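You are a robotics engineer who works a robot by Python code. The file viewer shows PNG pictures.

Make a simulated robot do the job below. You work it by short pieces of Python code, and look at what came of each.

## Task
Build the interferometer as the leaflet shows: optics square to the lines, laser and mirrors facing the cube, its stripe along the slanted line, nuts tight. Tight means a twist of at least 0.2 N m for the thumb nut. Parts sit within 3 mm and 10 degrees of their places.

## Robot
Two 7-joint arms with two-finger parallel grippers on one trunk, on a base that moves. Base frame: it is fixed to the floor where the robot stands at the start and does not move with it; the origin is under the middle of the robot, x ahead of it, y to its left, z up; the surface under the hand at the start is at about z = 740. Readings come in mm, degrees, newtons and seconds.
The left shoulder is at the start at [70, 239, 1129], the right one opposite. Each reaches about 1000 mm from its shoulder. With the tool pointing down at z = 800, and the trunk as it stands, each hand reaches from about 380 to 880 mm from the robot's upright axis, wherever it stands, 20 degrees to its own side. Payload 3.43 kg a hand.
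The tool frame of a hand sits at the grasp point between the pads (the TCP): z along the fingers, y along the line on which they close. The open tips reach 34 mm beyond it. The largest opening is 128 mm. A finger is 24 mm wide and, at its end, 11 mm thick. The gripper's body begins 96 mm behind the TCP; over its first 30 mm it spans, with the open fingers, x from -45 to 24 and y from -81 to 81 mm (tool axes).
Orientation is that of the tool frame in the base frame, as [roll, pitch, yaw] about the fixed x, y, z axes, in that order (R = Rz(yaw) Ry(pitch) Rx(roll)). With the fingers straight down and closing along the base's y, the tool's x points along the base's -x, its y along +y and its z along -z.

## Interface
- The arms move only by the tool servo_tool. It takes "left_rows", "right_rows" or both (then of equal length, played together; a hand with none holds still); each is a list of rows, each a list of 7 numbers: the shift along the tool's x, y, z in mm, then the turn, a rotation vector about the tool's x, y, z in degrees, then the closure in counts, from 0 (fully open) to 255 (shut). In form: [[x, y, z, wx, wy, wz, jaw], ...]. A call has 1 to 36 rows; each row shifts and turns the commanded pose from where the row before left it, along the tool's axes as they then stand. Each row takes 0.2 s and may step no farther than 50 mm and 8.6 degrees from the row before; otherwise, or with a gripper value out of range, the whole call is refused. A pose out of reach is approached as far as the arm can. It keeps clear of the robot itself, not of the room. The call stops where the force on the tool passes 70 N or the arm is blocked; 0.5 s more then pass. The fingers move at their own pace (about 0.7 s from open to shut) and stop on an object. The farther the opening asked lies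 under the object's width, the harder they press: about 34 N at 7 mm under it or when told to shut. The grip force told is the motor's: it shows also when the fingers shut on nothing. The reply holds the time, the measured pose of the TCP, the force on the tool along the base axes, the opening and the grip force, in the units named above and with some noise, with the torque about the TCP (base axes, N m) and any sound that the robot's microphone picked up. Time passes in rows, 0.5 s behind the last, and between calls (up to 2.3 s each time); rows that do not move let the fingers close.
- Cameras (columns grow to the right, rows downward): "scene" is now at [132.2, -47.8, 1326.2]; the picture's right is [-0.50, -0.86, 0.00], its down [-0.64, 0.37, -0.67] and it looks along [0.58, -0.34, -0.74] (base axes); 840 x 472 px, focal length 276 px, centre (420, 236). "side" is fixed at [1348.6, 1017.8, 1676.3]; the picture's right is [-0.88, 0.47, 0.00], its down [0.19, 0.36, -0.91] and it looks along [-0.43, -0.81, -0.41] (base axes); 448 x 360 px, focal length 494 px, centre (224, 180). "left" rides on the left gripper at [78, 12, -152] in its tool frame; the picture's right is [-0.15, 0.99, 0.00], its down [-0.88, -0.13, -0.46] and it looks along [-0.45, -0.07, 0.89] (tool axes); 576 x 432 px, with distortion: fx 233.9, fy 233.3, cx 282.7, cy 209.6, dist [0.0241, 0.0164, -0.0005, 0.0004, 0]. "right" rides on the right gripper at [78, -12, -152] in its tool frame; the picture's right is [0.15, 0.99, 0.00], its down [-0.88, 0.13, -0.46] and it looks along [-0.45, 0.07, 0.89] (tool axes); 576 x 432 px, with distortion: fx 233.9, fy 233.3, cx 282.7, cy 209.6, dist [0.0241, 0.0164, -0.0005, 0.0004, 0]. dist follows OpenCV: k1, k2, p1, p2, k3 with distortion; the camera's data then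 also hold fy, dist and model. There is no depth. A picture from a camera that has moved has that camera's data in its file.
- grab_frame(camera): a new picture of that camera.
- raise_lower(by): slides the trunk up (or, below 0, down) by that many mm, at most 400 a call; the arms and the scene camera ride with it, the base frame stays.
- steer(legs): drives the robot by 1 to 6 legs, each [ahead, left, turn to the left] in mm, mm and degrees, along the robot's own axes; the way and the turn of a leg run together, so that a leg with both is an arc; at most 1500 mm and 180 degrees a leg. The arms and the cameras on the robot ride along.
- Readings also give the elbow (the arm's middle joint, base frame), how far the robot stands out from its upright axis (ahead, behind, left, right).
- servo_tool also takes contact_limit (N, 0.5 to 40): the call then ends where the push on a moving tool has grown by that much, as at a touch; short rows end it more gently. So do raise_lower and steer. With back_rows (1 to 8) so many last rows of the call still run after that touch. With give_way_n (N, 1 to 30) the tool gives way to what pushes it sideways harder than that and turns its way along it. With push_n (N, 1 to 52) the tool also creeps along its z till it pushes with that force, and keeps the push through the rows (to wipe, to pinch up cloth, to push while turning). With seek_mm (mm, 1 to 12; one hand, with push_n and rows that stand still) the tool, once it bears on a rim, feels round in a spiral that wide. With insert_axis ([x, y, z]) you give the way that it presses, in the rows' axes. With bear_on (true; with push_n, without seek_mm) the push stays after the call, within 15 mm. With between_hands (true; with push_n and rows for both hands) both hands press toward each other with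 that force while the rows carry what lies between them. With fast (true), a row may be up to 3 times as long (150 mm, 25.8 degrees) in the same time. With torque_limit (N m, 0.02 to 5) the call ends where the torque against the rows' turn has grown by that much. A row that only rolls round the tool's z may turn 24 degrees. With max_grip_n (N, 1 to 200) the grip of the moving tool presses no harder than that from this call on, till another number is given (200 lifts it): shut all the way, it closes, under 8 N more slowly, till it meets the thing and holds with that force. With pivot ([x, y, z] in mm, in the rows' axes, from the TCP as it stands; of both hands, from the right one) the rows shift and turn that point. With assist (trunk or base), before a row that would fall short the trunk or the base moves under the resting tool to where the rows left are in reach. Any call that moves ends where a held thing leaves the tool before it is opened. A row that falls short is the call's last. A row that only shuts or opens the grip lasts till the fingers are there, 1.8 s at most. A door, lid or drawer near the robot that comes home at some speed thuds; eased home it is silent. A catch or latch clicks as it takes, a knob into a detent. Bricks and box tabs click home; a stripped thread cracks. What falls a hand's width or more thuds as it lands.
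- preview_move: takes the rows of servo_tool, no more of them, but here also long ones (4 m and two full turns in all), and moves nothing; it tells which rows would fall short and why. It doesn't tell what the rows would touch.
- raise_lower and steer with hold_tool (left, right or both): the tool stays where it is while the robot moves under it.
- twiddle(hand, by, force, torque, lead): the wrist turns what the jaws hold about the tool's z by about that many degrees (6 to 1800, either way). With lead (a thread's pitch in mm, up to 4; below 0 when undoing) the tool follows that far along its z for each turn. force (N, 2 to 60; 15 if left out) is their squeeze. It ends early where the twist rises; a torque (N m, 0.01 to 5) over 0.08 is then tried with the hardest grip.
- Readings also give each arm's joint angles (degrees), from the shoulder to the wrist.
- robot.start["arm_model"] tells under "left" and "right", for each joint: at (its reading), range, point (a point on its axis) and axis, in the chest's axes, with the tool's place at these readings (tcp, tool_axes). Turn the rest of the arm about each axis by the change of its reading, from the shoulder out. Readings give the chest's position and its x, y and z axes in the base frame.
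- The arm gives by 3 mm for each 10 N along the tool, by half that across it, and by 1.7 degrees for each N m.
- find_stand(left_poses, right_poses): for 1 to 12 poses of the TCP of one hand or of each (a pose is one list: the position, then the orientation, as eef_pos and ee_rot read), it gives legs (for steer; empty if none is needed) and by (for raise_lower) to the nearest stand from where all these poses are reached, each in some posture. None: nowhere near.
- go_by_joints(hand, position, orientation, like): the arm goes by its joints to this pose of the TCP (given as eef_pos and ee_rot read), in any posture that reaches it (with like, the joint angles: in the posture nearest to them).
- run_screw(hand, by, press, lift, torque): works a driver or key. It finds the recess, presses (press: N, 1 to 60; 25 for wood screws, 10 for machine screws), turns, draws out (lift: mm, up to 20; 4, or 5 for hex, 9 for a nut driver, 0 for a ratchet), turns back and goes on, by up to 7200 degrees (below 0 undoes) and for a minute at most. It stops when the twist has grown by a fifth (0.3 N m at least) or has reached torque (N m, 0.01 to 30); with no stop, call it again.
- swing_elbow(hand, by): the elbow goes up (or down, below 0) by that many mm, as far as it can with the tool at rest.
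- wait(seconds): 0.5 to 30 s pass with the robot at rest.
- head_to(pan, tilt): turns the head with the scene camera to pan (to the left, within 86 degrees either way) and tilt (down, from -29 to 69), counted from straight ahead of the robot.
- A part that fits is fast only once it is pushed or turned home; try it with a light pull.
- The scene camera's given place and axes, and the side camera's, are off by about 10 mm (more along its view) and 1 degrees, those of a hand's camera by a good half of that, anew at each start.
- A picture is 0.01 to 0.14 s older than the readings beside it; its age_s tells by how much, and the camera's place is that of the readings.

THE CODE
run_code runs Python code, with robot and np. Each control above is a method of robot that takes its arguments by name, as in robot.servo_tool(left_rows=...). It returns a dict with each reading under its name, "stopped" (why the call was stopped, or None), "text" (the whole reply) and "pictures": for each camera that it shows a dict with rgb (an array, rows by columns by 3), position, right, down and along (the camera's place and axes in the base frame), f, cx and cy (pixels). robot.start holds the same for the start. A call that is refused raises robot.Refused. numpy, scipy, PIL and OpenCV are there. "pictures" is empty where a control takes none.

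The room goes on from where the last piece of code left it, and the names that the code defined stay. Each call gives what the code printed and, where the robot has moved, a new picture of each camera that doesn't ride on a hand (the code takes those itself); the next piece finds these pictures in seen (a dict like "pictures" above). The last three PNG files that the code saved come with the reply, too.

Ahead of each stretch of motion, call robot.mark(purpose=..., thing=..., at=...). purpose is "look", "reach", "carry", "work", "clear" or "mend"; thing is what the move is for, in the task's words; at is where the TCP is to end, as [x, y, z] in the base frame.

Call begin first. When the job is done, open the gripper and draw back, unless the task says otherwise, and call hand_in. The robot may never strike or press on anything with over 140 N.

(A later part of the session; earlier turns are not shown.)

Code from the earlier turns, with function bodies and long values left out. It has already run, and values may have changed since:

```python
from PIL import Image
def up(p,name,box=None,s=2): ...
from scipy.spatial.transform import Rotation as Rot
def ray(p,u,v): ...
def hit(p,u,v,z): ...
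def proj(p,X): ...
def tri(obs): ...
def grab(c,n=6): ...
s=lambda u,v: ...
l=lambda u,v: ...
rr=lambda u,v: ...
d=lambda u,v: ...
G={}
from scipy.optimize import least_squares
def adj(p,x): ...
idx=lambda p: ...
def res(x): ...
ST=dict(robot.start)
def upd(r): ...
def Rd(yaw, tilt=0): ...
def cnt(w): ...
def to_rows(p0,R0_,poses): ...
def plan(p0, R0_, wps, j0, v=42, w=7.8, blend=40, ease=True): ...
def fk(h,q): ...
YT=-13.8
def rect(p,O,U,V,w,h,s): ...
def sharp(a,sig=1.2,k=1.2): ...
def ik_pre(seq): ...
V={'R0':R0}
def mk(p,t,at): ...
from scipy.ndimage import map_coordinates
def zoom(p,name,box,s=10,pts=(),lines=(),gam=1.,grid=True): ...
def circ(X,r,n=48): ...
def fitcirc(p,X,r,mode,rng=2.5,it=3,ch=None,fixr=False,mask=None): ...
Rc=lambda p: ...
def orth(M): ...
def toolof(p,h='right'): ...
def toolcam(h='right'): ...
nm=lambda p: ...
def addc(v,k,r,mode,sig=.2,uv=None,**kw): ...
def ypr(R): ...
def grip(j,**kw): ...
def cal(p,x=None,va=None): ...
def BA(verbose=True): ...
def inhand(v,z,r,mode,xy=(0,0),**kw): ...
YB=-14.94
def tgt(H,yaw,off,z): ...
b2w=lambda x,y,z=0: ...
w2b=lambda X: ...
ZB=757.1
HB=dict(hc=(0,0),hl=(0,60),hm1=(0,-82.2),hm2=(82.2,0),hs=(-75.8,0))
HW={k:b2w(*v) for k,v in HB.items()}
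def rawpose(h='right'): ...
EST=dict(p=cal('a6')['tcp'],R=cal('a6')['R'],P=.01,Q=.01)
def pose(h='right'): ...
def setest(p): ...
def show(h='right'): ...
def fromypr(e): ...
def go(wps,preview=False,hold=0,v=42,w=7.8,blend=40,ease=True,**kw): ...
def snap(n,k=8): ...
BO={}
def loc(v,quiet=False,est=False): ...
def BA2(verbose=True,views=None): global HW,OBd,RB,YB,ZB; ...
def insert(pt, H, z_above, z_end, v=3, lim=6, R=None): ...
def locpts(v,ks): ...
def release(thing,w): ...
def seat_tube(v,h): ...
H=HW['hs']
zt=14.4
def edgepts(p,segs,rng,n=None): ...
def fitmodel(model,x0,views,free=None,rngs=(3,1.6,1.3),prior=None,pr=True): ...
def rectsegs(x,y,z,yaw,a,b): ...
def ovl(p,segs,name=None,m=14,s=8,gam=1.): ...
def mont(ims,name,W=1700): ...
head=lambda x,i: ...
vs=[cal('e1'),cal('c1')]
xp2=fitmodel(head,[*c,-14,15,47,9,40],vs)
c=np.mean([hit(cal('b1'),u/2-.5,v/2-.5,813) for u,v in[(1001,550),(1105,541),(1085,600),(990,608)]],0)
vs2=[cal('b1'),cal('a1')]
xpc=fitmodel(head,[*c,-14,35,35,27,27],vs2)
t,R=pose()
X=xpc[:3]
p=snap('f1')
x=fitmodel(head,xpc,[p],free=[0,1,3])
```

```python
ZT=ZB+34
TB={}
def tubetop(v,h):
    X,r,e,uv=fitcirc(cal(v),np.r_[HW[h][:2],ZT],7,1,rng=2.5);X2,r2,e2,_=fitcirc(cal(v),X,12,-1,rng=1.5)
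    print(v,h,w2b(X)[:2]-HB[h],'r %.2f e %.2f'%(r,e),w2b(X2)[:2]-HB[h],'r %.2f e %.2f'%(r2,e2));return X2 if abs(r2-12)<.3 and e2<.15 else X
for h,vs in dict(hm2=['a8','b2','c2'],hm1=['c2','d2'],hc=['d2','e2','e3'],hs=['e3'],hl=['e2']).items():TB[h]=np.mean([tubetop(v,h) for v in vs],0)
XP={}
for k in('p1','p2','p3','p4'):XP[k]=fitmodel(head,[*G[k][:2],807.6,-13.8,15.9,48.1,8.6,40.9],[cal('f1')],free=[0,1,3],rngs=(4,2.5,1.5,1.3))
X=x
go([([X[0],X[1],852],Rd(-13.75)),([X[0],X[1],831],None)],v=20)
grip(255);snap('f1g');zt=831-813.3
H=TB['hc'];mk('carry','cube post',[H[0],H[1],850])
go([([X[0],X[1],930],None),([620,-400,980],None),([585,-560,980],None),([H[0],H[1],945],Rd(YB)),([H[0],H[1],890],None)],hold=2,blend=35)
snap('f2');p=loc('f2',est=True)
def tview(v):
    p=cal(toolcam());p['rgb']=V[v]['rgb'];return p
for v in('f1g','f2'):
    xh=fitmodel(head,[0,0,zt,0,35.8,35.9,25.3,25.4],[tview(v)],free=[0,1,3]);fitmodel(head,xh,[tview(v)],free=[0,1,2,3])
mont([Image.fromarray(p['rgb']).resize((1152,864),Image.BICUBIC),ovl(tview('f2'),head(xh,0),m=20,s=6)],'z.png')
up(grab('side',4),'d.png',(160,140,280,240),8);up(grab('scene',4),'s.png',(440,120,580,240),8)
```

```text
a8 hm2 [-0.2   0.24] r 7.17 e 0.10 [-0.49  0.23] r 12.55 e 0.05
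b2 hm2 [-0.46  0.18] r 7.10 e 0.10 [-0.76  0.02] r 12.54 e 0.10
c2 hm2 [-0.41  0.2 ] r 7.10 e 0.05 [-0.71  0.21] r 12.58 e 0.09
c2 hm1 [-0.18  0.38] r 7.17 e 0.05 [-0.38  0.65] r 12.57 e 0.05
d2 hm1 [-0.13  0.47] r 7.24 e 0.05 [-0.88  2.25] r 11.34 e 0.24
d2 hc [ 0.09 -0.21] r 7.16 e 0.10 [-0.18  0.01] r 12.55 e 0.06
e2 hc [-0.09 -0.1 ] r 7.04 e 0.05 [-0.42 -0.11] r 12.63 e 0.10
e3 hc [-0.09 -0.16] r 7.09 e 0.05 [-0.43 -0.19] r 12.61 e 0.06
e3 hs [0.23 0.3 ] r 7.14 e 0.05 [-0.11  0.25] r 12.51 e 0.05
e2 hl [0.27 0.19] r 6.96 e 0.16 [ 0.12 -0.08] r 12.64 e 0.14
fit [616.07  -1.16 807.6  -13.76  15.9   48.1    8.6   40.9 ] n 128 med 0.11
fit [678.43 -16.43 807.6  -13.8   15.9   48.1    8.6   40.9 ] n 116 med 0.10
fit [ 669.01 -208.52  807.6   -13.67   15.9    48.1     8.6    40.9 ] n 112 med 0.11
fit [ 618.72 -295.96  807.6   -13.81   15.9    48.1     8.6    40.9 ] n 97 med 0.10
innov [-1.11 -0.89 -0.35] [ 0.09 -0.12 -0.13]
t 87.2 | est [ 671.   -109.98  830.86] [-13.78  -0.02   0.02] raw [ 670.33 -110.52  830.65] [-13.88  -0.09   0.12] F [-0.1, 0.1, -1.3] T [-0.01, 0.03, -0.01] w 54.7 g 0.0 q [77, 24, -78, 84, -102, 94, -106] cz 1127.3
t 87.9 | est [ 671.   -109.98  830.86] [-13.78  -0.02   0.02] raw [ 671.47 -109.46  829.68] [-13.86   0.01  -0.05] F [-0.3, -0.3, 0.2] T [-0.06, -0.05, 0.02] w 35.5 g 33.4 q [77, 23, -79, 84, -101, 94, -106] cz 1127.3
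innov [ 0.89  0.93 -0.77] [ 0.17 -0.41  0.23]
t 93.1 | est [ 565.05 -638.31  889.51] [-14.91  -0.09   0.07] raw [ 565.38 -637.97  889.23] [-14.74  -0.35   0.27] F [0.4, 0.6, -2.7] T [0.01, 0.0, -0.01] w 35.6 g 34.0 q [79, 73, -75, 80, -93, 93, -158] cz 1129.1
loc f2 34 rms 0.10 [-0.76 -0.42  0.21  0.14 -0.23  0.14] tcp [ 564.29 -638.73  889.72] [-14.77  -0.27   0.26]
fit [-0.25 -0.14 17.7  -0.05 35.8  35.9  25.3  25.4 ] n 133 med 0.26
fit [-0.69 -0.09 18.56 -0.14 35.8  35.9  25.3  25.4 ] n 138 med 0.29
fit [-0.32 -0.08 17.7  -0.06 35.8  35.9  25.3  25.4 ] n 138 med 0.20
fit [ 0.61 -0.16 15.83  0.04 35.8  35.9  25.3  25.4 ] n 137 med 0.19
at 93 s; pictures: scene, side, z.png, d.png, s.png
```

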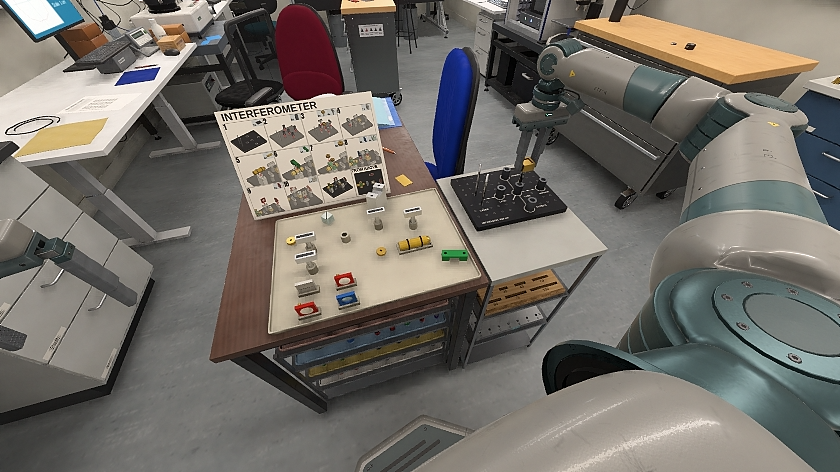

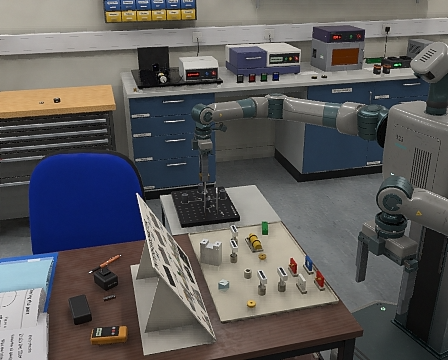

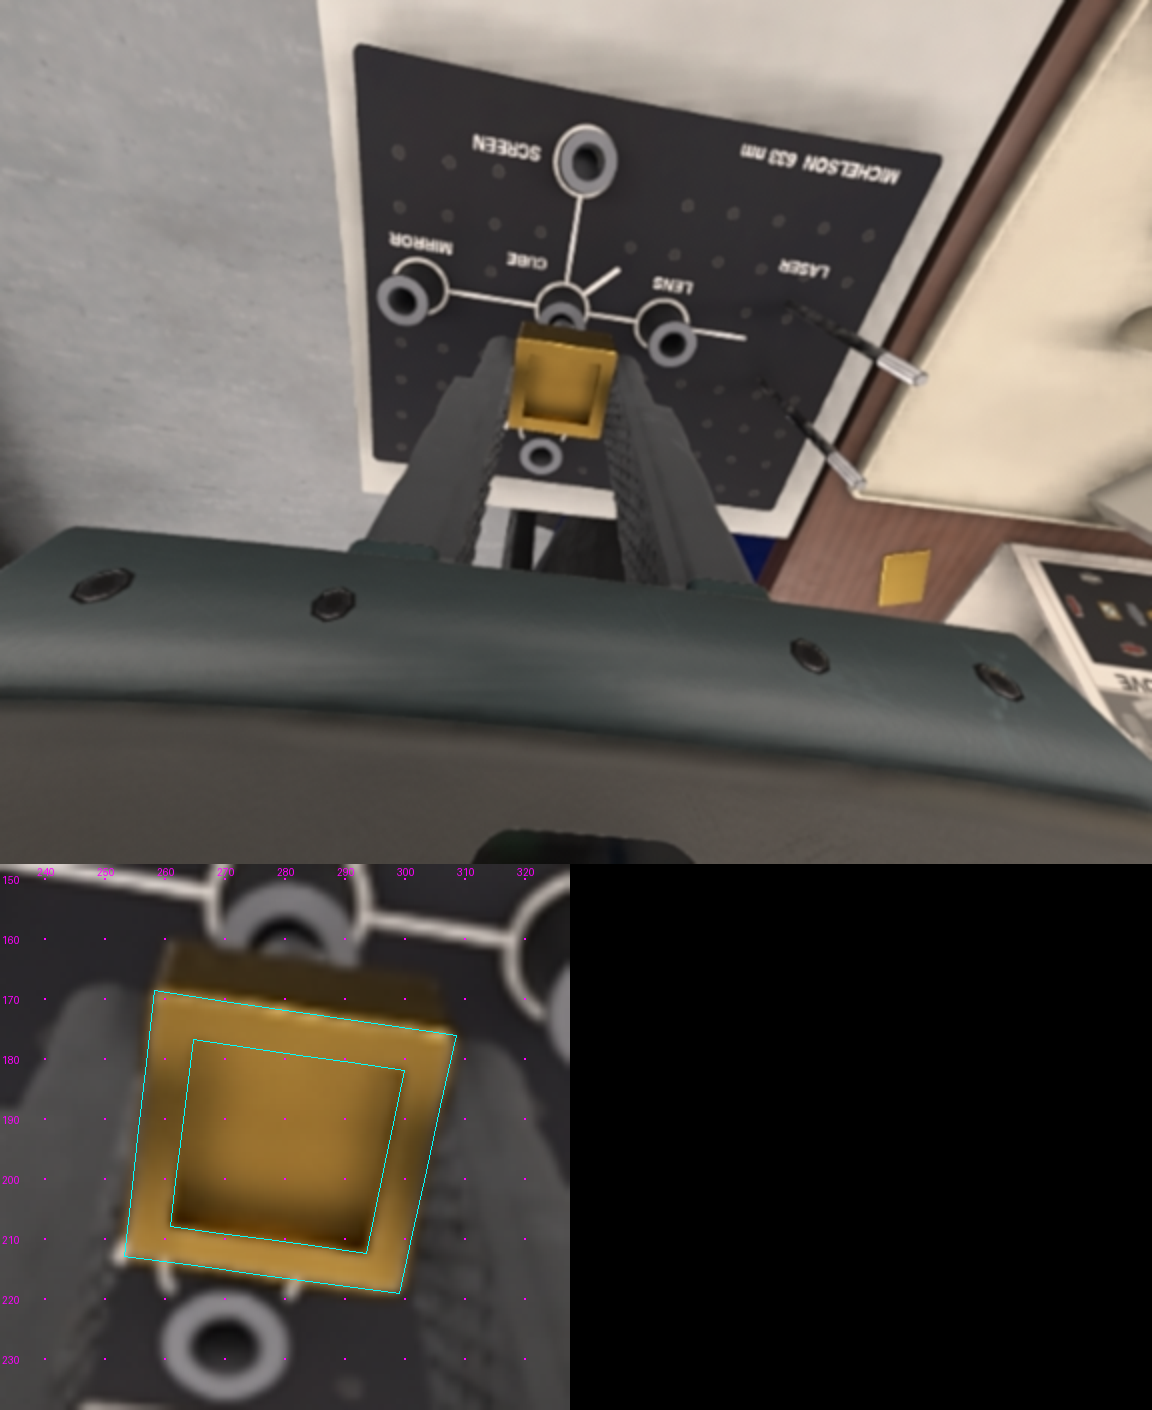

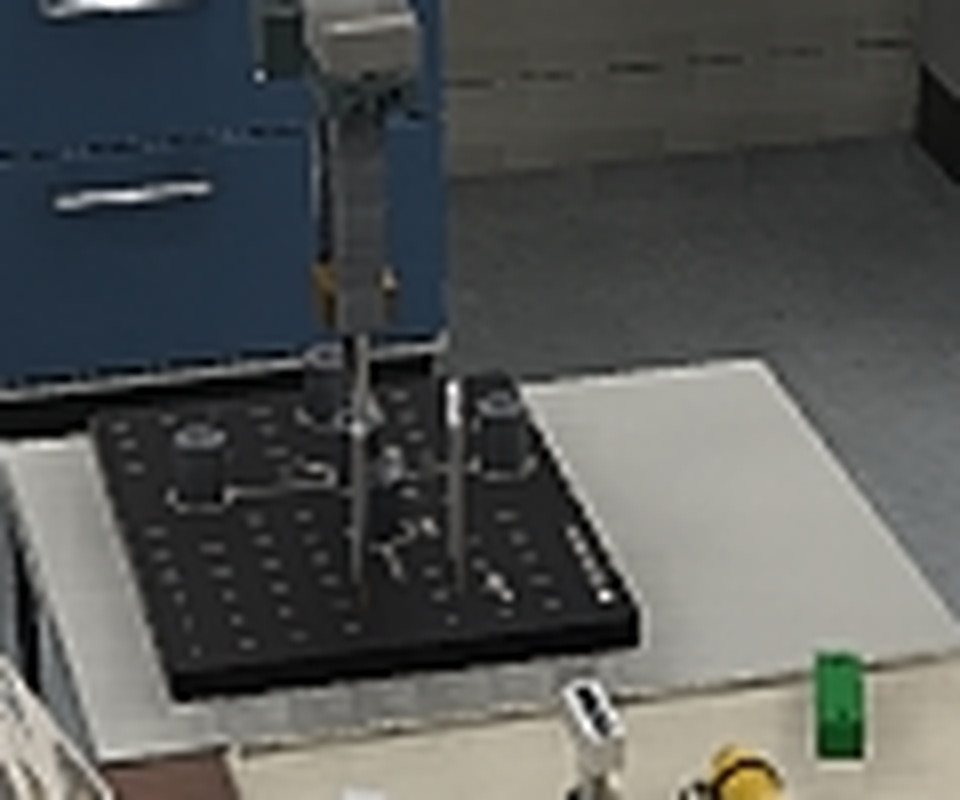

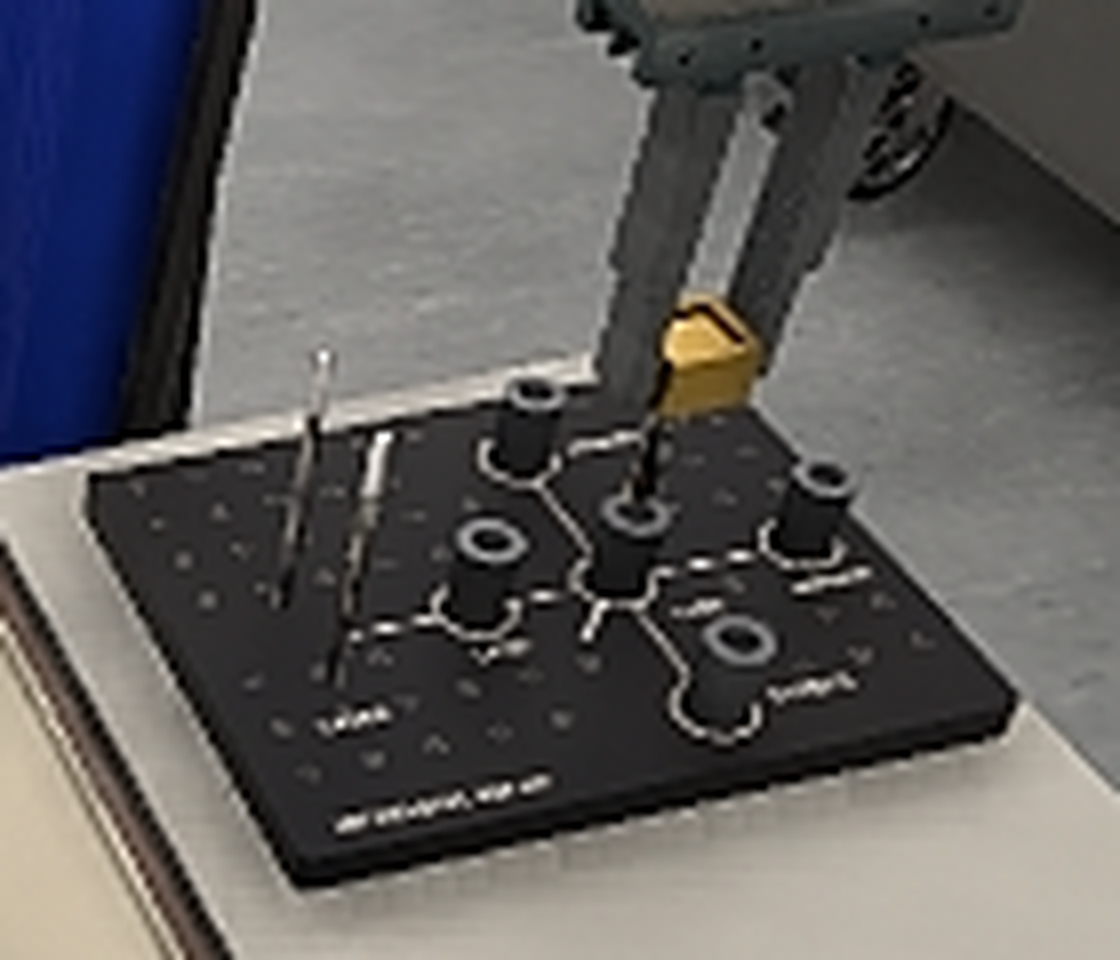

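```python
tc=tview('f2');print('pin near edge',hit(tc,280.3,160.6,89.3))
for h in('hs','hl','hm1','hm2'):TB[h]=(TB[h]+tubetop('f2',h))/2
def insert(pt,H,z_above,z_end,yaw,v=4,lim=6):
    R=Rd(yaw);d=R.apply(pt)
    r=go([(np.r_[H[:2],z_above]-d,R),(np.r_[H[:2],z_end]-d,R)],v=v,blend=1,contact_limit=lim)
    print('part point at',pose()[0]+d);return r
def fix(v):
    snap(v);p=loc(v,est=True);EST.update(R=p['R'],Q=.004);return p
EST.update(R=p['R'],Q=.004)
e=hit(tc,280.3,160.6,89.3)[0]-6;assert abs(e)<1.2
insert([(e-.15)/2,-.05,89.3],TB['hc'],ZT+4,ZT-40,YB)
snap('f3');p=loc('f3');xh=fitmodel(head,[0,0,17.3,0,35.8,35.9,25.3,25.4],[tview('f3')],free=[0,1,3]);print('top',p['tcp'][2]-17.3)
up(grab('scene',4),'s.png',(440,120,580,240),6)
```

```text
pin near edge [ 5.38 -1.22 89.3 ]
f2 hs [0.1  0.22] r 7.31 e 0.05 [0.02 0.62] r 12.38 e 0.28
f2 hl [ 0.61 -0.04] r 6.98 e 0.05 [ 0.36 -0.14] r 12.63 e 0.10
f2 hm1 [-0.1   0.31] r 7.01 e 0.05 [-0.27  0.57] r 12.61 e 0.05
f2 hm2 [-0.37  0.17] r 6.85 e 0.10 [-0.66  0.15] r 12.74 e 0.05
innov [ 0.28 -0.1   4.26] [-0.19  0.08 -0.3 ]
t 96.3 | est [ 564.4  -638.85  844.36] [-15.02   0.01  -0.04] raw [ 564.41 -638.85  844.52] [-15.27   0.03  -0.2 ] F [-0.5, 0.2, 2.5] T [-0.02, 0.02, 0.04] w 35.6 g 34.1 q [75, 73, -77, 79, -94, 87, -158] cz 1128.7
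part point at [ 564.75 -638.99  755.06]
loc f3 38 rms 0.09 [-0.57 -0.06 -0.52 -0.04 -0.01 -0.24] tcp [ 563.83 -638.91  843.84] [-15.27  -0.02  -0.07]
fit [-0.07 -0.1  17.3  -0.06 35.8  35.9  25.3  25.4 ] n 132 med 0.20
top 826.5399399102697
at 96 s; pictures: scene, side, s.png
```

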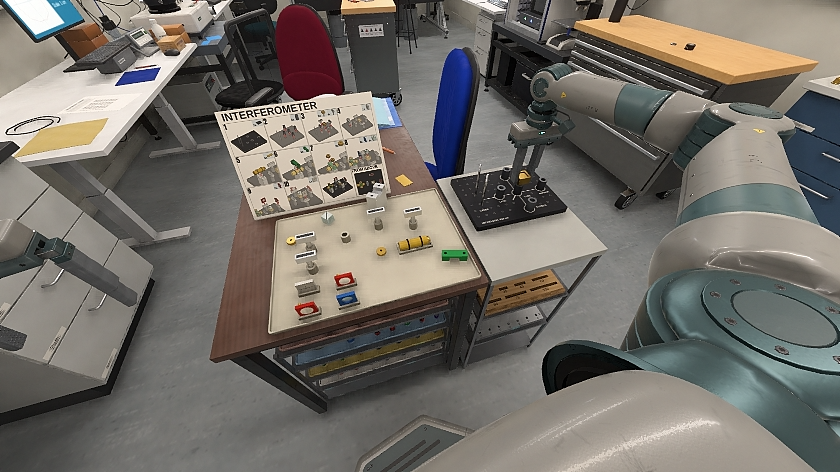

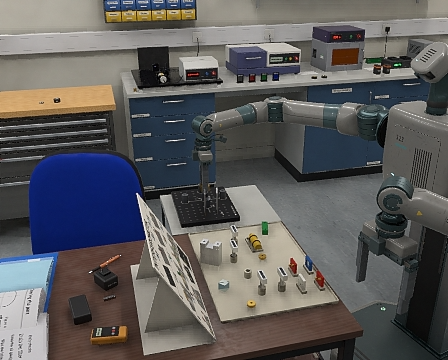

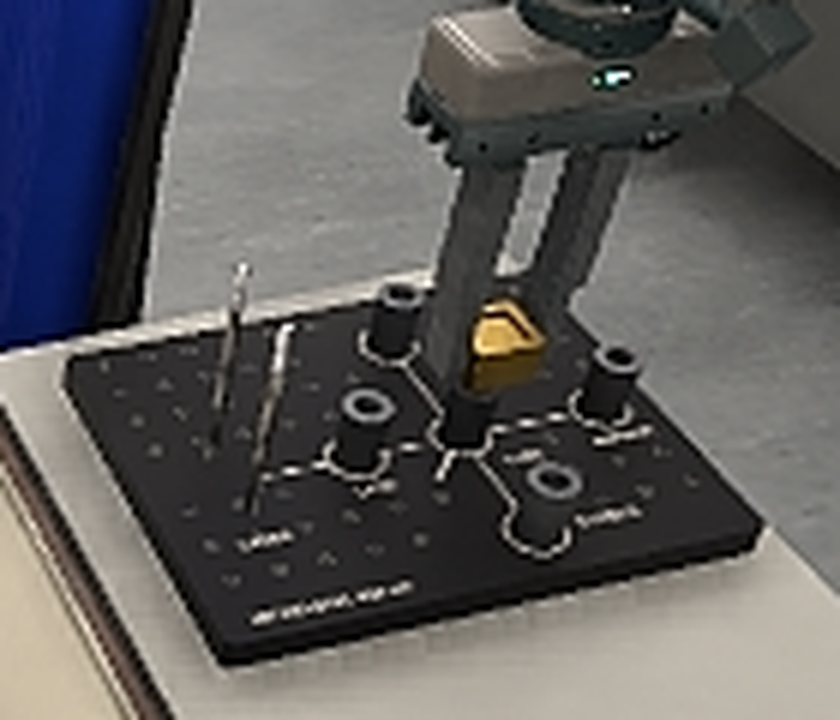

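```python
t=release('cube post',52);EST['P']=1
snap('f4');loc('f4');print(w2b(fitmodel(head,[*HW['hc'][:2],826.8,YB,35.8,35.9,25.3,25.4],[cal('f4')],free=[0,1,3])[:3]))
def pickpost(k,via,n):
    X=XP[k];mk('reach','post',[X[0],X[1],828])
    go(via+[([X[0],X[1],900],Rd(YT),cnt(66)),([X[0],X[1],853],None)],hold=1,blend=35)
    p=snap(n);X=fitmodel(head,X,[p],free=[0,1,3]);assert np.abs(X-XP[k]).max()<2.5
    go([([X[0],X[1],846],Rd(YT)),([X[0],X[1],828],None)],v=20)
    grip(255);snap(n+'g');assert 46<ST['right_grip_width']<50
    return X
X=pickpost('p4',[([t[0],t[1],935],None),([595,-450,935],None)],'g1')
H=TB['hm2'];mk('carry','post',[H[0],H[1],841])
go([([X[0],X[1],915],None),([630,-450,980],None),([638,-570,980],None),([H[0],H[1],935],Rd(YB-.5)),([H[0],H[1],886],None)],hold=2,blend=35)
def lookpost(v):
    p=fix(v);tc=tview(v)
    xh=fitmodel(head,[0,0,20.4,0,15.9,48.1,8.6,40.9],[tc],free=[0,1,3])
    pin=[xh[0],xh[1],20.4+66.3]
    im=zoom(tc,None,(240,135,325,220),7,lines=[proj(tc,np.linspace(a,b,3)) for a,b in head(xh,0)]+[proj(tc,circ(pin,6))],gam=.6)
    mont([Image.fromarray(p['rgb']).resize((1008,756),Image.BICUBIC),im],'z.png');return pin
pin=lookpost('g2')
```

```text
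t 97.7 | est [ 564.4  -638.85  844.36] [-15.02   0.01  -0.04] raw [ 564.65 -639.2   844.18] [-15.26   0.14  -0.18] F [-0.9, -0.2, 0.0] T [0.03, -0.01, 0.02] w 51.8 g 0.1 q [75, 73, -76, 79, -94, 88, -158] cz 1128.6
loc f4 35 rms 0.09 [-0.42 -0.37 -0.87 -0.    0.02 -0.23] tcp [ 563.97 -639.21  843.48] [-15.25   0.02  -0.04]
fit [ 563.77 -638.77  826.8   -15.1    35.8    35.9    25.3    25.4 ] n 141 med 0.20
[-0.75 -0.21 69.84]
innov [ 1.14 -0.78 -4.46] [-0.26  0.36  0.  ]
t 101.7 | est [ 619.81 -296.71  848.71] [-13.8    0.06  -0.07] raw [ 619.85 -296.74  848.54] [-13.8    0.29  -0.34] F [-0.2, 0.4, -0.3] T [0.0, -0.02, 0.01] w 66.7 g 0.1 q [76, 47, -76, 99, -98, 95, -115] cz 1128.8
fit [ 618.6  -294.5   807.6   -13.88   15.9    48.1     8.6    40.9 ] n 112 med 0.20
innov [1.13 1.   0.21] [-0.22  0.45  0.1 ]
t 102.6 | est [ 619.16 -294.    828.11] [-13.78   0.07  -0.06] raw [ 619.73 -293.5   828.21] [-13.7    0.39  -0.32] F [0.2, -0.1, -0.5] T [-0.01, -0.03, -0.03] w 66.7 g 0.1 q [76, 47, -78, 98, -99, 92, -115] cz 1129.0
t 103.6 | est [ 619.16 -294.    828.11] [-13.78   0.07  -0.06] raw [ 619.39 -293.3   828.3 ] [-13.72   0.47  -0.37] F [-0.5, -0.4, -1.3] T [0.02, -0.02, 0.03] w 47.6 g 34.0 q [76, 47, -78, 98, -99, 92, -115] cz 1129.0
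innov [-0.54  0.54  0.04] [-0.04  0.05 -0.26]
t 107.8 | est [ 643.3  -659.36  886.02] [-15.53   0.01  -0.01] raw [ 643.11 -659.18  886.04] [-15.73   0.04  -0.05] F [0.1, -0.2, 0.4] T [0.0, 0.01, -0.01] w 47.6 g 34.4 q [81, 60, -73, 56, -98, 94, -169] cz 1127.9
loc g2 46 rms 0.10 [-1.13 -0.6   0.51  0.05 -0.01 -0.28] tcp [ 642.17 -659.96  886.53] [-15.81   0.01   0.04]
fit [-0.38 -0.09 20.4   0.16 15.9  48.1   8.6  40.9 ] n 115 med 0.18
at 108 s; pictures: scene, side, z.png
```

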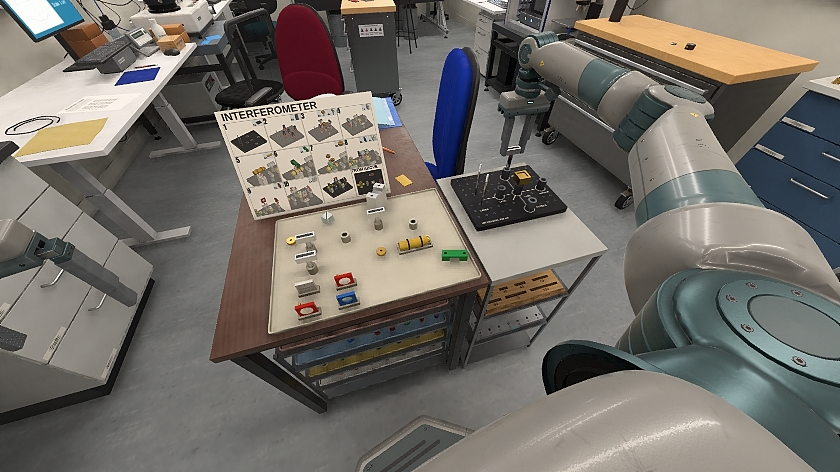

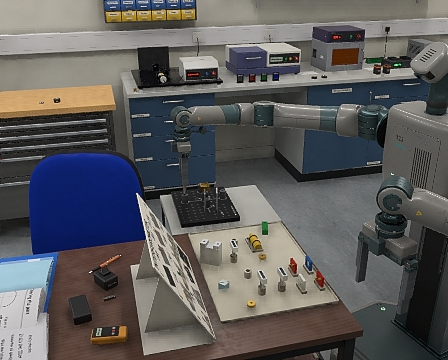

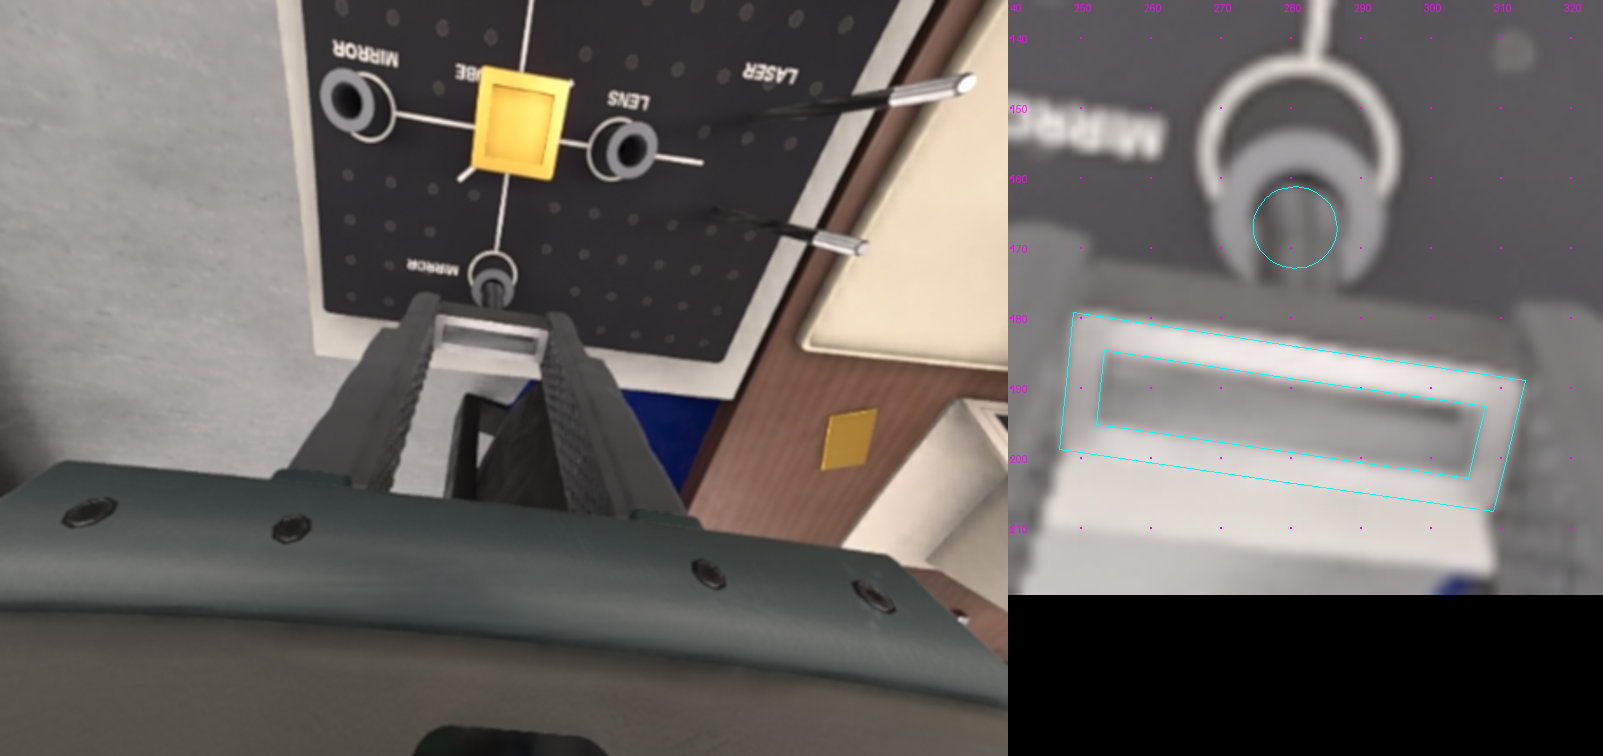

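```python
def insert(pt,H,z_above,z_end,yaw,v=4,lim=6):
    R=Rd(yaw);d=R.apply(pt)
    r=go([(np.r_[H[:2],z_above]-d,R),(np.r_[H[:2],z_end]-d,R)],v=v,blend=1,contact_limit=lim)
    if not r['stopped']:EST['p'][2]=z_end-d[2]
    return r
PB={}
def seatpost(pin,h,yaw,n):
    insert(pin,TB[h],ZT+4,ZT-37.5,yaw,v=5)
    snap(n);p=loc(n);BO.pop(n);xh=fitmodel(head,[0,0,20.4,0,15.9,48.1,8.6,40.9],[tview(n)],free=[0,1,3]);top=p['tcp'][2]-20.4;print('top',top)
    assert top<822.5 and abs(xh[0]-pin[0])<.6
    EST['p'][:2]=p['tcp'][:2]
    t=release('post',62);snap(n+'r');p=loc(n+'r')
    PB[h]=fitmodel(head,[*HW[h][:2],821,yaw,15.9,48.1,8.6,40.9],[p],free=[0,1,3]);print(h,w2b(PB[h][:3]),PB[h][3]-YB)
    return t
t=seatpost(pin,'hm2',YB,'g3')
X=pickpost('p3',[([t[0],t[1],935],None),([655,-450,935],None)],'h1')
H=TB['hm1'];mk('carry','post',[H[0],H[1],841])
go([([X[0],X[1],925],None),([610,-430,980],Rd(-50)),([570,-590,980],Rd(-80)),([H[0],H[1],945],Rd(YB-90)),([H[0],H[1],886],None)],hold=2,blend=35)
pin=lookpost('h2')
```

```text
innov [ 0.16 -0.33  0.59] [ 0.02 -0.12  0.04]
t 110.3 | est [ 643.34 -659.58  840.25] [-14.96  -0.02   0.01] raw [ 643.48 -659.86  840.75] [-14.94  -0.11   0.05] F [1.7, 0.3, 0.9] T [0.0, -0.1, 0.0] w 47.6 g 33.6 q [77, 60, -74, 56, -97, 90, -170] cz 1127.9
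loc g3 41 rms 0.08 [-0.91  0.09  1.25  0.03 -0.12  0.1 ] tcp [ 642.44 -659.49  841.42] [-14.87  -0.13   0.06]
fit [-0.48 -0.09 20.4   0.13 15.9  48.1   8.6  40.9 ] n 116 med 0.19
top 821.0175161272166
t 110.9 | est [ 642.44 -659.49  840.16] [-14.96  -0.02   0.01] raw [ 642.46 -658.78  839.5 ] [-15.03  -0.    -0.01] F [0.0, -0.7, 0.3] T [0.0, 0.03, 0.02] w 62.5 g 0.1 q [76, 60, -74, 56, -97, 89, -170] cz 1127.8
loc g3r 38 rms 0.09 [-0.53 -0.24 -1.05  0.1  -0.06  0.05] tcp [ 641.91 -659.73  839.11] [-14.92  -0.06   0.12]
fit [ 643.47 -659.63  821.    -14.9    15.9    48.1     8.6    40.9 ] n 116 med 0.20
hm2 [81.63  0.23 64.04] 0.07407427037422565
innov [ 0.45  1.34 -2.82] [-0.26  0.26  0.19]
t 115.5 | est [ 669.28 -207.71  851.3 ] [-13.76   0.04  -0.07] raw [ 669.46 -207.18  850.18] [-13.61   0.19  -0.31] F [0.3, 0.6, 0.3] T [-0.02, 0.03, -0.03] w 65.4 g 0.1 q [78, 34, -77, 88, -99, 95, -113] cz 1128.1
fit [ 669.39 -207.32  807.6   -14.1    15.9    48.1     8.6    40.9 ] n 112 med 0.11
innov [-0.4  -0.1  -0.31] [-0.19  0.17  0.17]
t 116.5 | est [ 669.24 -207.36  827.88] [-13.77   0.02  -0.04] raw [ 669.   -207.42  827.69] [-13.63   0.12  -0.22] F [-0.1, 0.2, 0.0] T [0.0, 0.01, 0.0] w 65.4 g 0.1 q [77, 34, -78, 88, -101, 93, -113] cz 1128.1
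t 117.8 | est [ 669.24 -207.36  827.88] [-13.77   0.02  -0.04] raw [ 669.15 -207.61  827.32] [-13.63   0.17  -0.27] F [0.2, -0.1, -0.2] T [0.01, -0.03, -0.03] w 47.7 g 33.3 q [77, 34, -78, 88, -101, 93, -114] cz 1128.1
innov [ 0.11 -0.87 -0.82] [-0.04  0.18 -0.05]
t 122.8 | est [ 543.36 -718.34  885.48] [-104.98   -0.02   -0.04] raw [ 543.4  -718.65  885.18] [-105.02   -0.08   -0.17] F [0.3, 0.4, -0.1] T [0.01, -0.01, -0.01] w 47.7 g 34.1 q [78, 75, -73, 69, -94, 93, -81] cz 1128.7
loc h2 26 rms 0.09 [ 1.03  1.07 -0.49 -0.07  0.02 -0.  ] tcp [ 544.39 -717.27  884.99] [-104.98   -0.09   -0.04]
fit [-0.12  0.06 20.4  -0.07 15.9  48.1   8.6  40.9 ] n 116 med 0.18
at 123 s; pictures: scene, side, z.png
```

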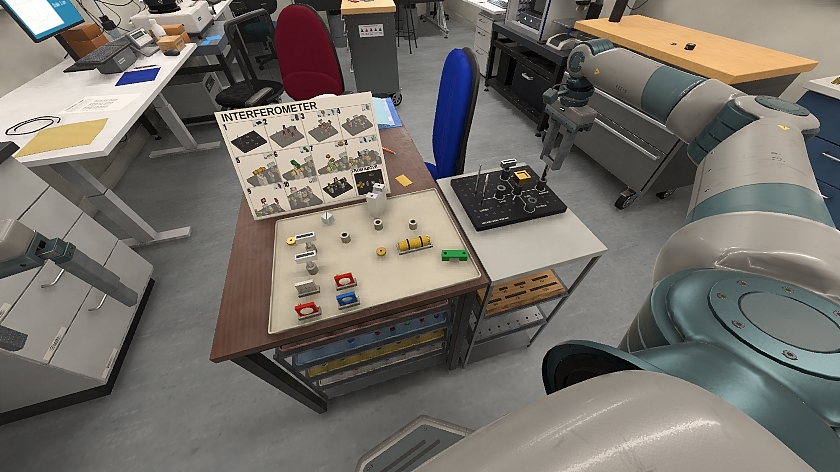

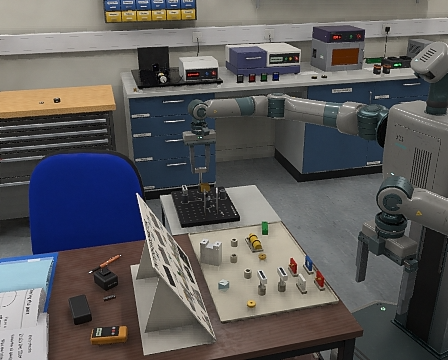

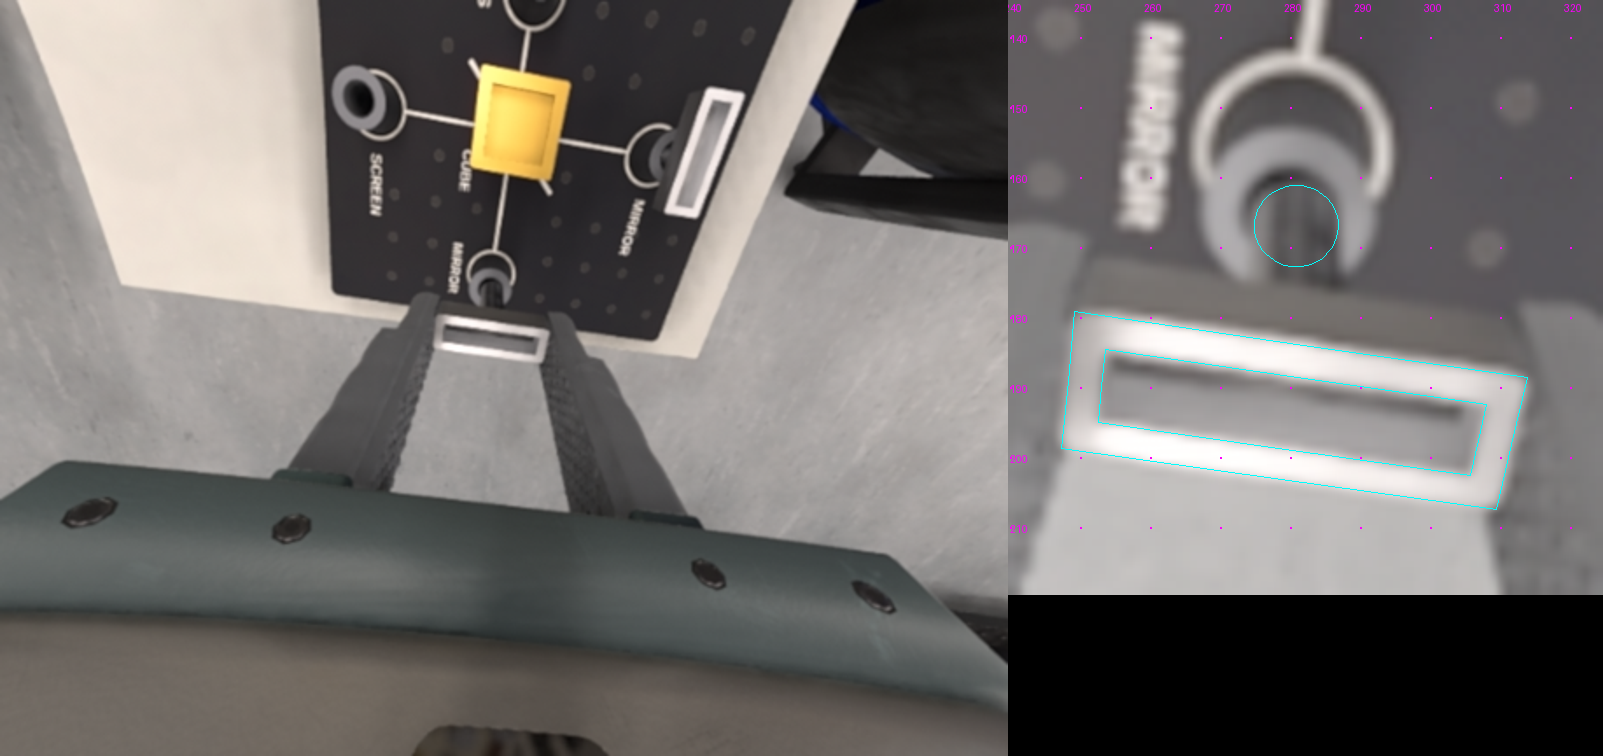

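```python
t=seatpost(pin,'hm1',YB-90,'h3')
X=pickpost('p2',[([t[0],t[1],930],None),([585,-470,935],Rd(-70))],'i1')
H=TB['hl'];mk('carry','post',[H[0],H[1],841])
go([([X[0],X[1],920],None),([615,-380,980],Rd(-75)),([H[0],H[1],980],Rd(YB-90)),([H[0],H[1],886],None)],hold=2,blend=35)
pin=lookpost('i2')
```

```text
innov [-1.11 -0.1   1.42] [ 0.08 -0.03  0.01]
t 125.5 | est [ 543.1  -717.66  840.36] [-104.97    0.02    0.  ] raw [ 542.15 -717.74  841.58] [-104.96    0.09    0.01] F [-0.3, -1.5, -0.2] T [-0.09, 0.04, 0.0] w 47.7 g 33.7 q [73, 75, -74, 69, -93, 87, -81] cz 1128.7
loc h3 20 rms 0.07 [ 0.24  0.02  1.28  0.02 -0.13 -0.04] tcp [ 543.34 -717.64  841.44] [-105.01    0.06    0.12]
fit [-0.17  0.07 20.4   0.05 15.9  48.1   8.6  40.9 ] n 116 med 0.21
top 821.0376628429525
t 126.0 | est [ 543.34 -717.64  840.16] [-104.97    0.02    0.  ] raw [ 543.09 -718.46  840.79] [-104.95    0.16    0.  ] F [0.8, 0.5, 0.2] T [-0.03, 0.0, 0.03] w 61.6 g 0.1 q [73, 75, -74, 68, -93, 87, -81] cz 1128.7
loc h3r 19 rms 0.08 [ 0.25 -0.24  0.63  0.08 -0.05 -0.03] tcp [ 543.59 -717.89  840.79] [-105.      0.11    0.03]
fit [ 543.6  -717.83  821.   -104.95   15.9    48.1     8.6    40.9 ] n 116 med 0.20
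hm1 [  0.19 -81.8   64.04] -89.98056516607484
innov [-1.9  -0.76  1.91] [-0.12  0.08  0.06]
t 131.8 | est [677.29 -16.89 854.15] [-13.79   0.01  -0.03] raw [676.53 -17.19 854.91] [-13.74   0.05  -0.14] F [1.1, -0.2, 0.3] T [0.03, -0.01, -0.02] w 64.7 g 0.0 q [81, 12, -81, 77, -99, 94, -102] cz 1128.7
fit [679.51 -15.59 807.6  -13.71  15.9   48.1    8.6   40.9 ] n 111 med 0.18
innov [-0.14  0.33 -0.11] [-0.07  0.02 -0.02]
t 133.0 | est [679.46 -15.46 827.96] [-13.8   -0.    -0.01] raw [679.38 -15.25 827.89] [-13.82  -0.    -0.07] F [0.8, -0.2, 0.1] T [-0.01, 0.03, 0.01] w 64.7 g 0.1 q [79, 12, -82, 75, -101, 92, -103] cz 1128.7
t 134.1 | est [679.46 -15.46 827.96] [-13.8   -0.    -0.01] raw [678.99 -15.18 828.02] [-13.84  -0.05   0.22] F [0.1, -0.7, 0.5] T [-0.01, -0.02, -0.02] w 47.4 g 34.1 q [79, 12, -82, 76, -101, 92, -103] cz 1128.7
innov [-1.83  0.39 -1.  ] [ 0.16  0.09 -0.04]
t 139.5 | est [ 579.33 -580.59  885.36] [-104.98    0.03   -0.03] raw [ 578.66 -580.45  885.  ] [-105.01    0.13   -0.13] F [-0.8, 0.6, -1.4] T [0.02, 0.01, 0.0] w 47.4 g 33.7 q [83, 70, -81, 85, -92, 92, -60] cz 1128.3
loc i2 38 rms 0.10 [ 0.94 -0.18 -0.33 -0.05  0.02  0.07] tcp [ 580.27 -580.77  885.03] [-104.91   -0.02   -0.03]
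fit [-0.75  0.05 20.4  -0.1  15.9  48.1   8.6  40.9 ] n 116 med 0.19
at 140 s; pictures: scene, side, z.png
```

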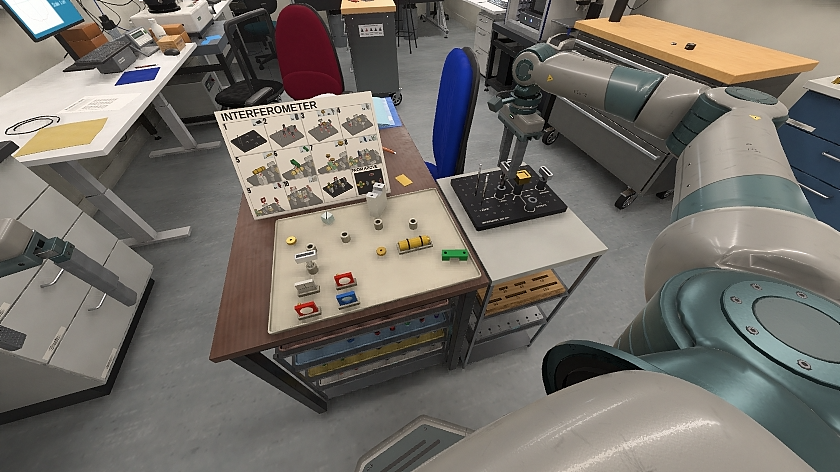

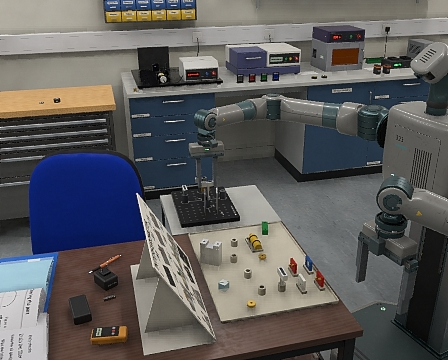

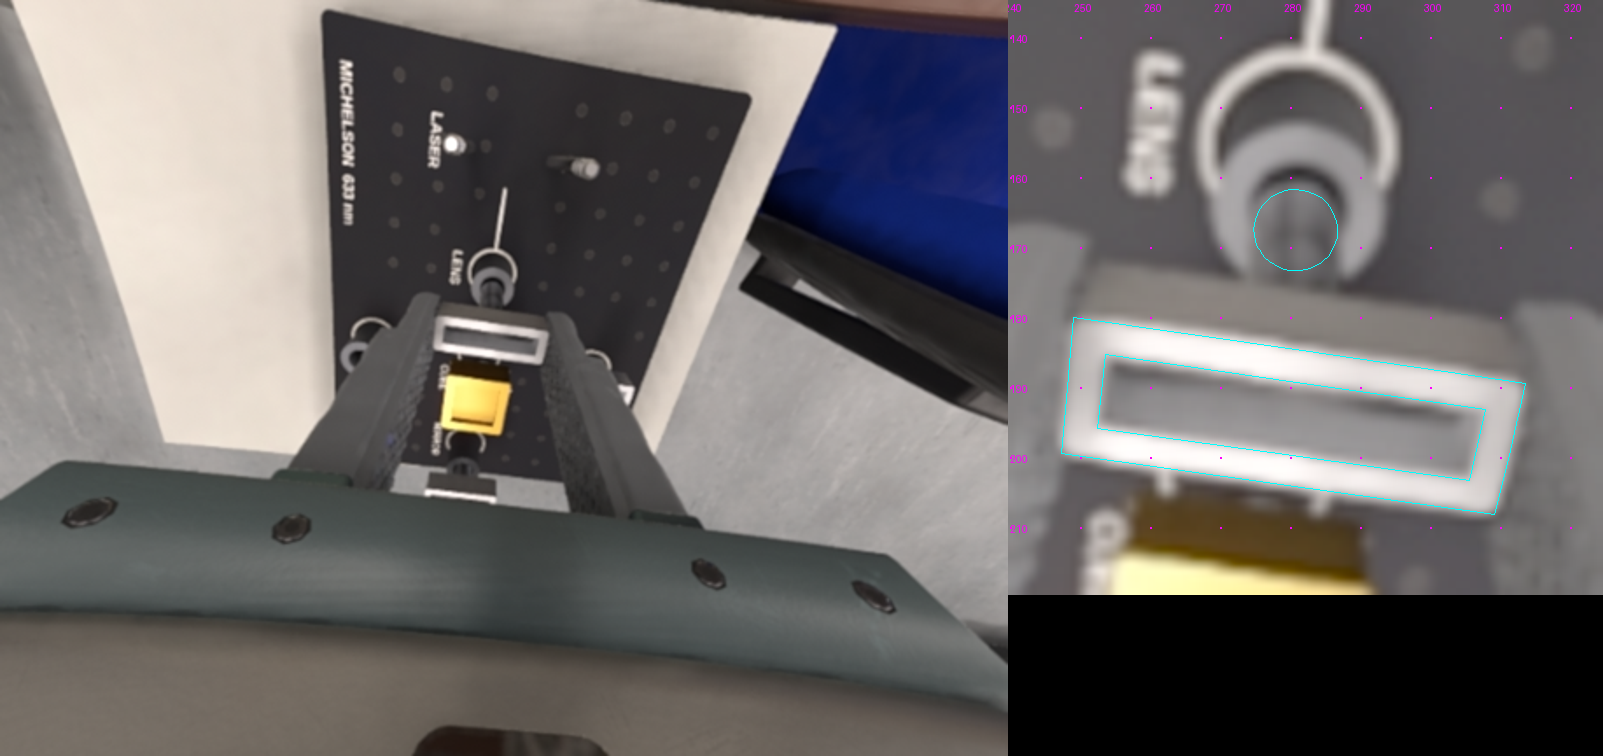

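```python
pin[0]+=.35
t=seatpost(pin,'hl',YB-90,'i3')
X=pickpost('p1',[([t[0],t[1],940],None),([585,-440,935],Rd(-85))],'j1')
H=TB['hs'];mk('carry','post',[H[0],H[1],841])
go([([X[0],X[1],915],None),([500,-480,925],None),([H[0],H[1],925],Rd(YB)),([H[0],H[1],886],None)],hold=2,blend=30)
pin=lookpost('j2')
```

```text
innov [-0.39 -0.33  0.32] [ 0.15 -0.15 -0.07]
t 142.0 | est [ 580.5  -580.49  840.21] [-104.98    0.03    0.02] raw [ 580.16 -580.77  840.48] [-105.04    0.18    0.11] F [-0.5, -0.2, 0.3] T [-0.04, 0.11, 0.0] w 47.4 g 33.9 q [78, 70, -81, 85, -93, 86, -60] cz 1128.3
loc i3 34 rms 0.08 [ 0.33  0.32  0.56 -0.06 -0.04  0.02] tcp [ 580.82 -580.17  840.73] [-104.96   -0.02    0.07]
fit [-0.71  0.06 20.4   0.01 15.9  48.1   8.6  40.9 ] n 115 med 0.19
top 820.3262184418445
t 142.5 | est [ 580.82 -580.17  840.16] [-104.98    0.03    0.02] raw [ 580.12 -578.3   840.41] [-104.91    0.14   -0.04] F [1.1, 0.1, 0.4] T [0.01, -0.03, -0.01] w 61.6 g 0.2 q [78, 70, -81, 85, -93, 86, -60] cz 1128.3
loc i3r 36 rms 0.10 [ 0.84  1.02  0.04  0.04 -0.07  0.07] tcp [ 581.66 -579.15  840.21] [-104.91    0.09    0.08]
fit [ 580.77 -580.57  821.   -105.08   15.9    48.1     8.6    40.9 ] n 116 med 0.21
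hl [ 0.63 60.4  64.04] -90.11129486065076
innov [-0.74 -0.46  1.  ] [ 0.07 -0.15  0.03]
t 147.7 | est [615.63  -1.44 853.6 ] [-13.79  -0.03   0.02] raw [615.33  -1.62 854.  ] [-13.77  -0.13   0.11] F [0.5, 0.2, 1.3] T [-0.03, 0.01, 0.01] w 64.6 g 0.0 q [82, 15, -84, 90, -97, 93, -91] cz 1128.7
fit [617.24  -0.83 807.6  -13.97  15.9   48.1    8.6   40.9 ] n 109 med 0.10
innov [ 0.41 -1.3  -0.94] [ 0.02 -0.12  0.12]
t 148.8 | est [617.41  -1.34 827.63] [-13.78  -0.02   0.01] raw [617.66  -2.13 827.06] [-13.68  -0.11   0.05] F [-0.6, -0.1, -0.8] T [0.0, 0.0, 0.0] w 64.6 g 0.2 q [80, 14, -86, 89, -99, 91, -92] cz 1128.7
t 149.7 | est [617.41  -1.34 827.63] [-13.78  -0.02   0.01] raw [618.09   0.01 826.7 ] [-13.76  -0.01  -0.11] F [0.2, 0.3, -1.2] T [0.01, -0.03, -0.06] w 47.5 g 33.7 q [80, 14, -86, 88, -99, 91, -92] cz 1128.7
innov [-2.53  0.67  0.31] [ 0.1   0.13 -0.08]
t 155.2 | est [ 489.93 -618.54  886.2 ] [-14.99   0.04   0.01] raw [ 489.02 -618.3   886.31] [-15.05   0.15   0.06] F [-0.1, 0.3, -0.8] T [0.01, -0.02, -0.01] w 47.5 g 34.0 q [80, 83, -80, 96, -91, 90, -151] cz 1129.4
loc j2 16 rms 0.12 [-0.73  0.35 -0.9   0.05  0.02 -0.03] tcp [ 489.2  -618.19  885.3 ] [-15.02   0.07   0.06]
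fit [-0.16  0.02 20.4  -0.   15.9  48.1   8.6  40.9 ] n 114 med 0.20
at 155 s; pictures: scene, side, z.png
```

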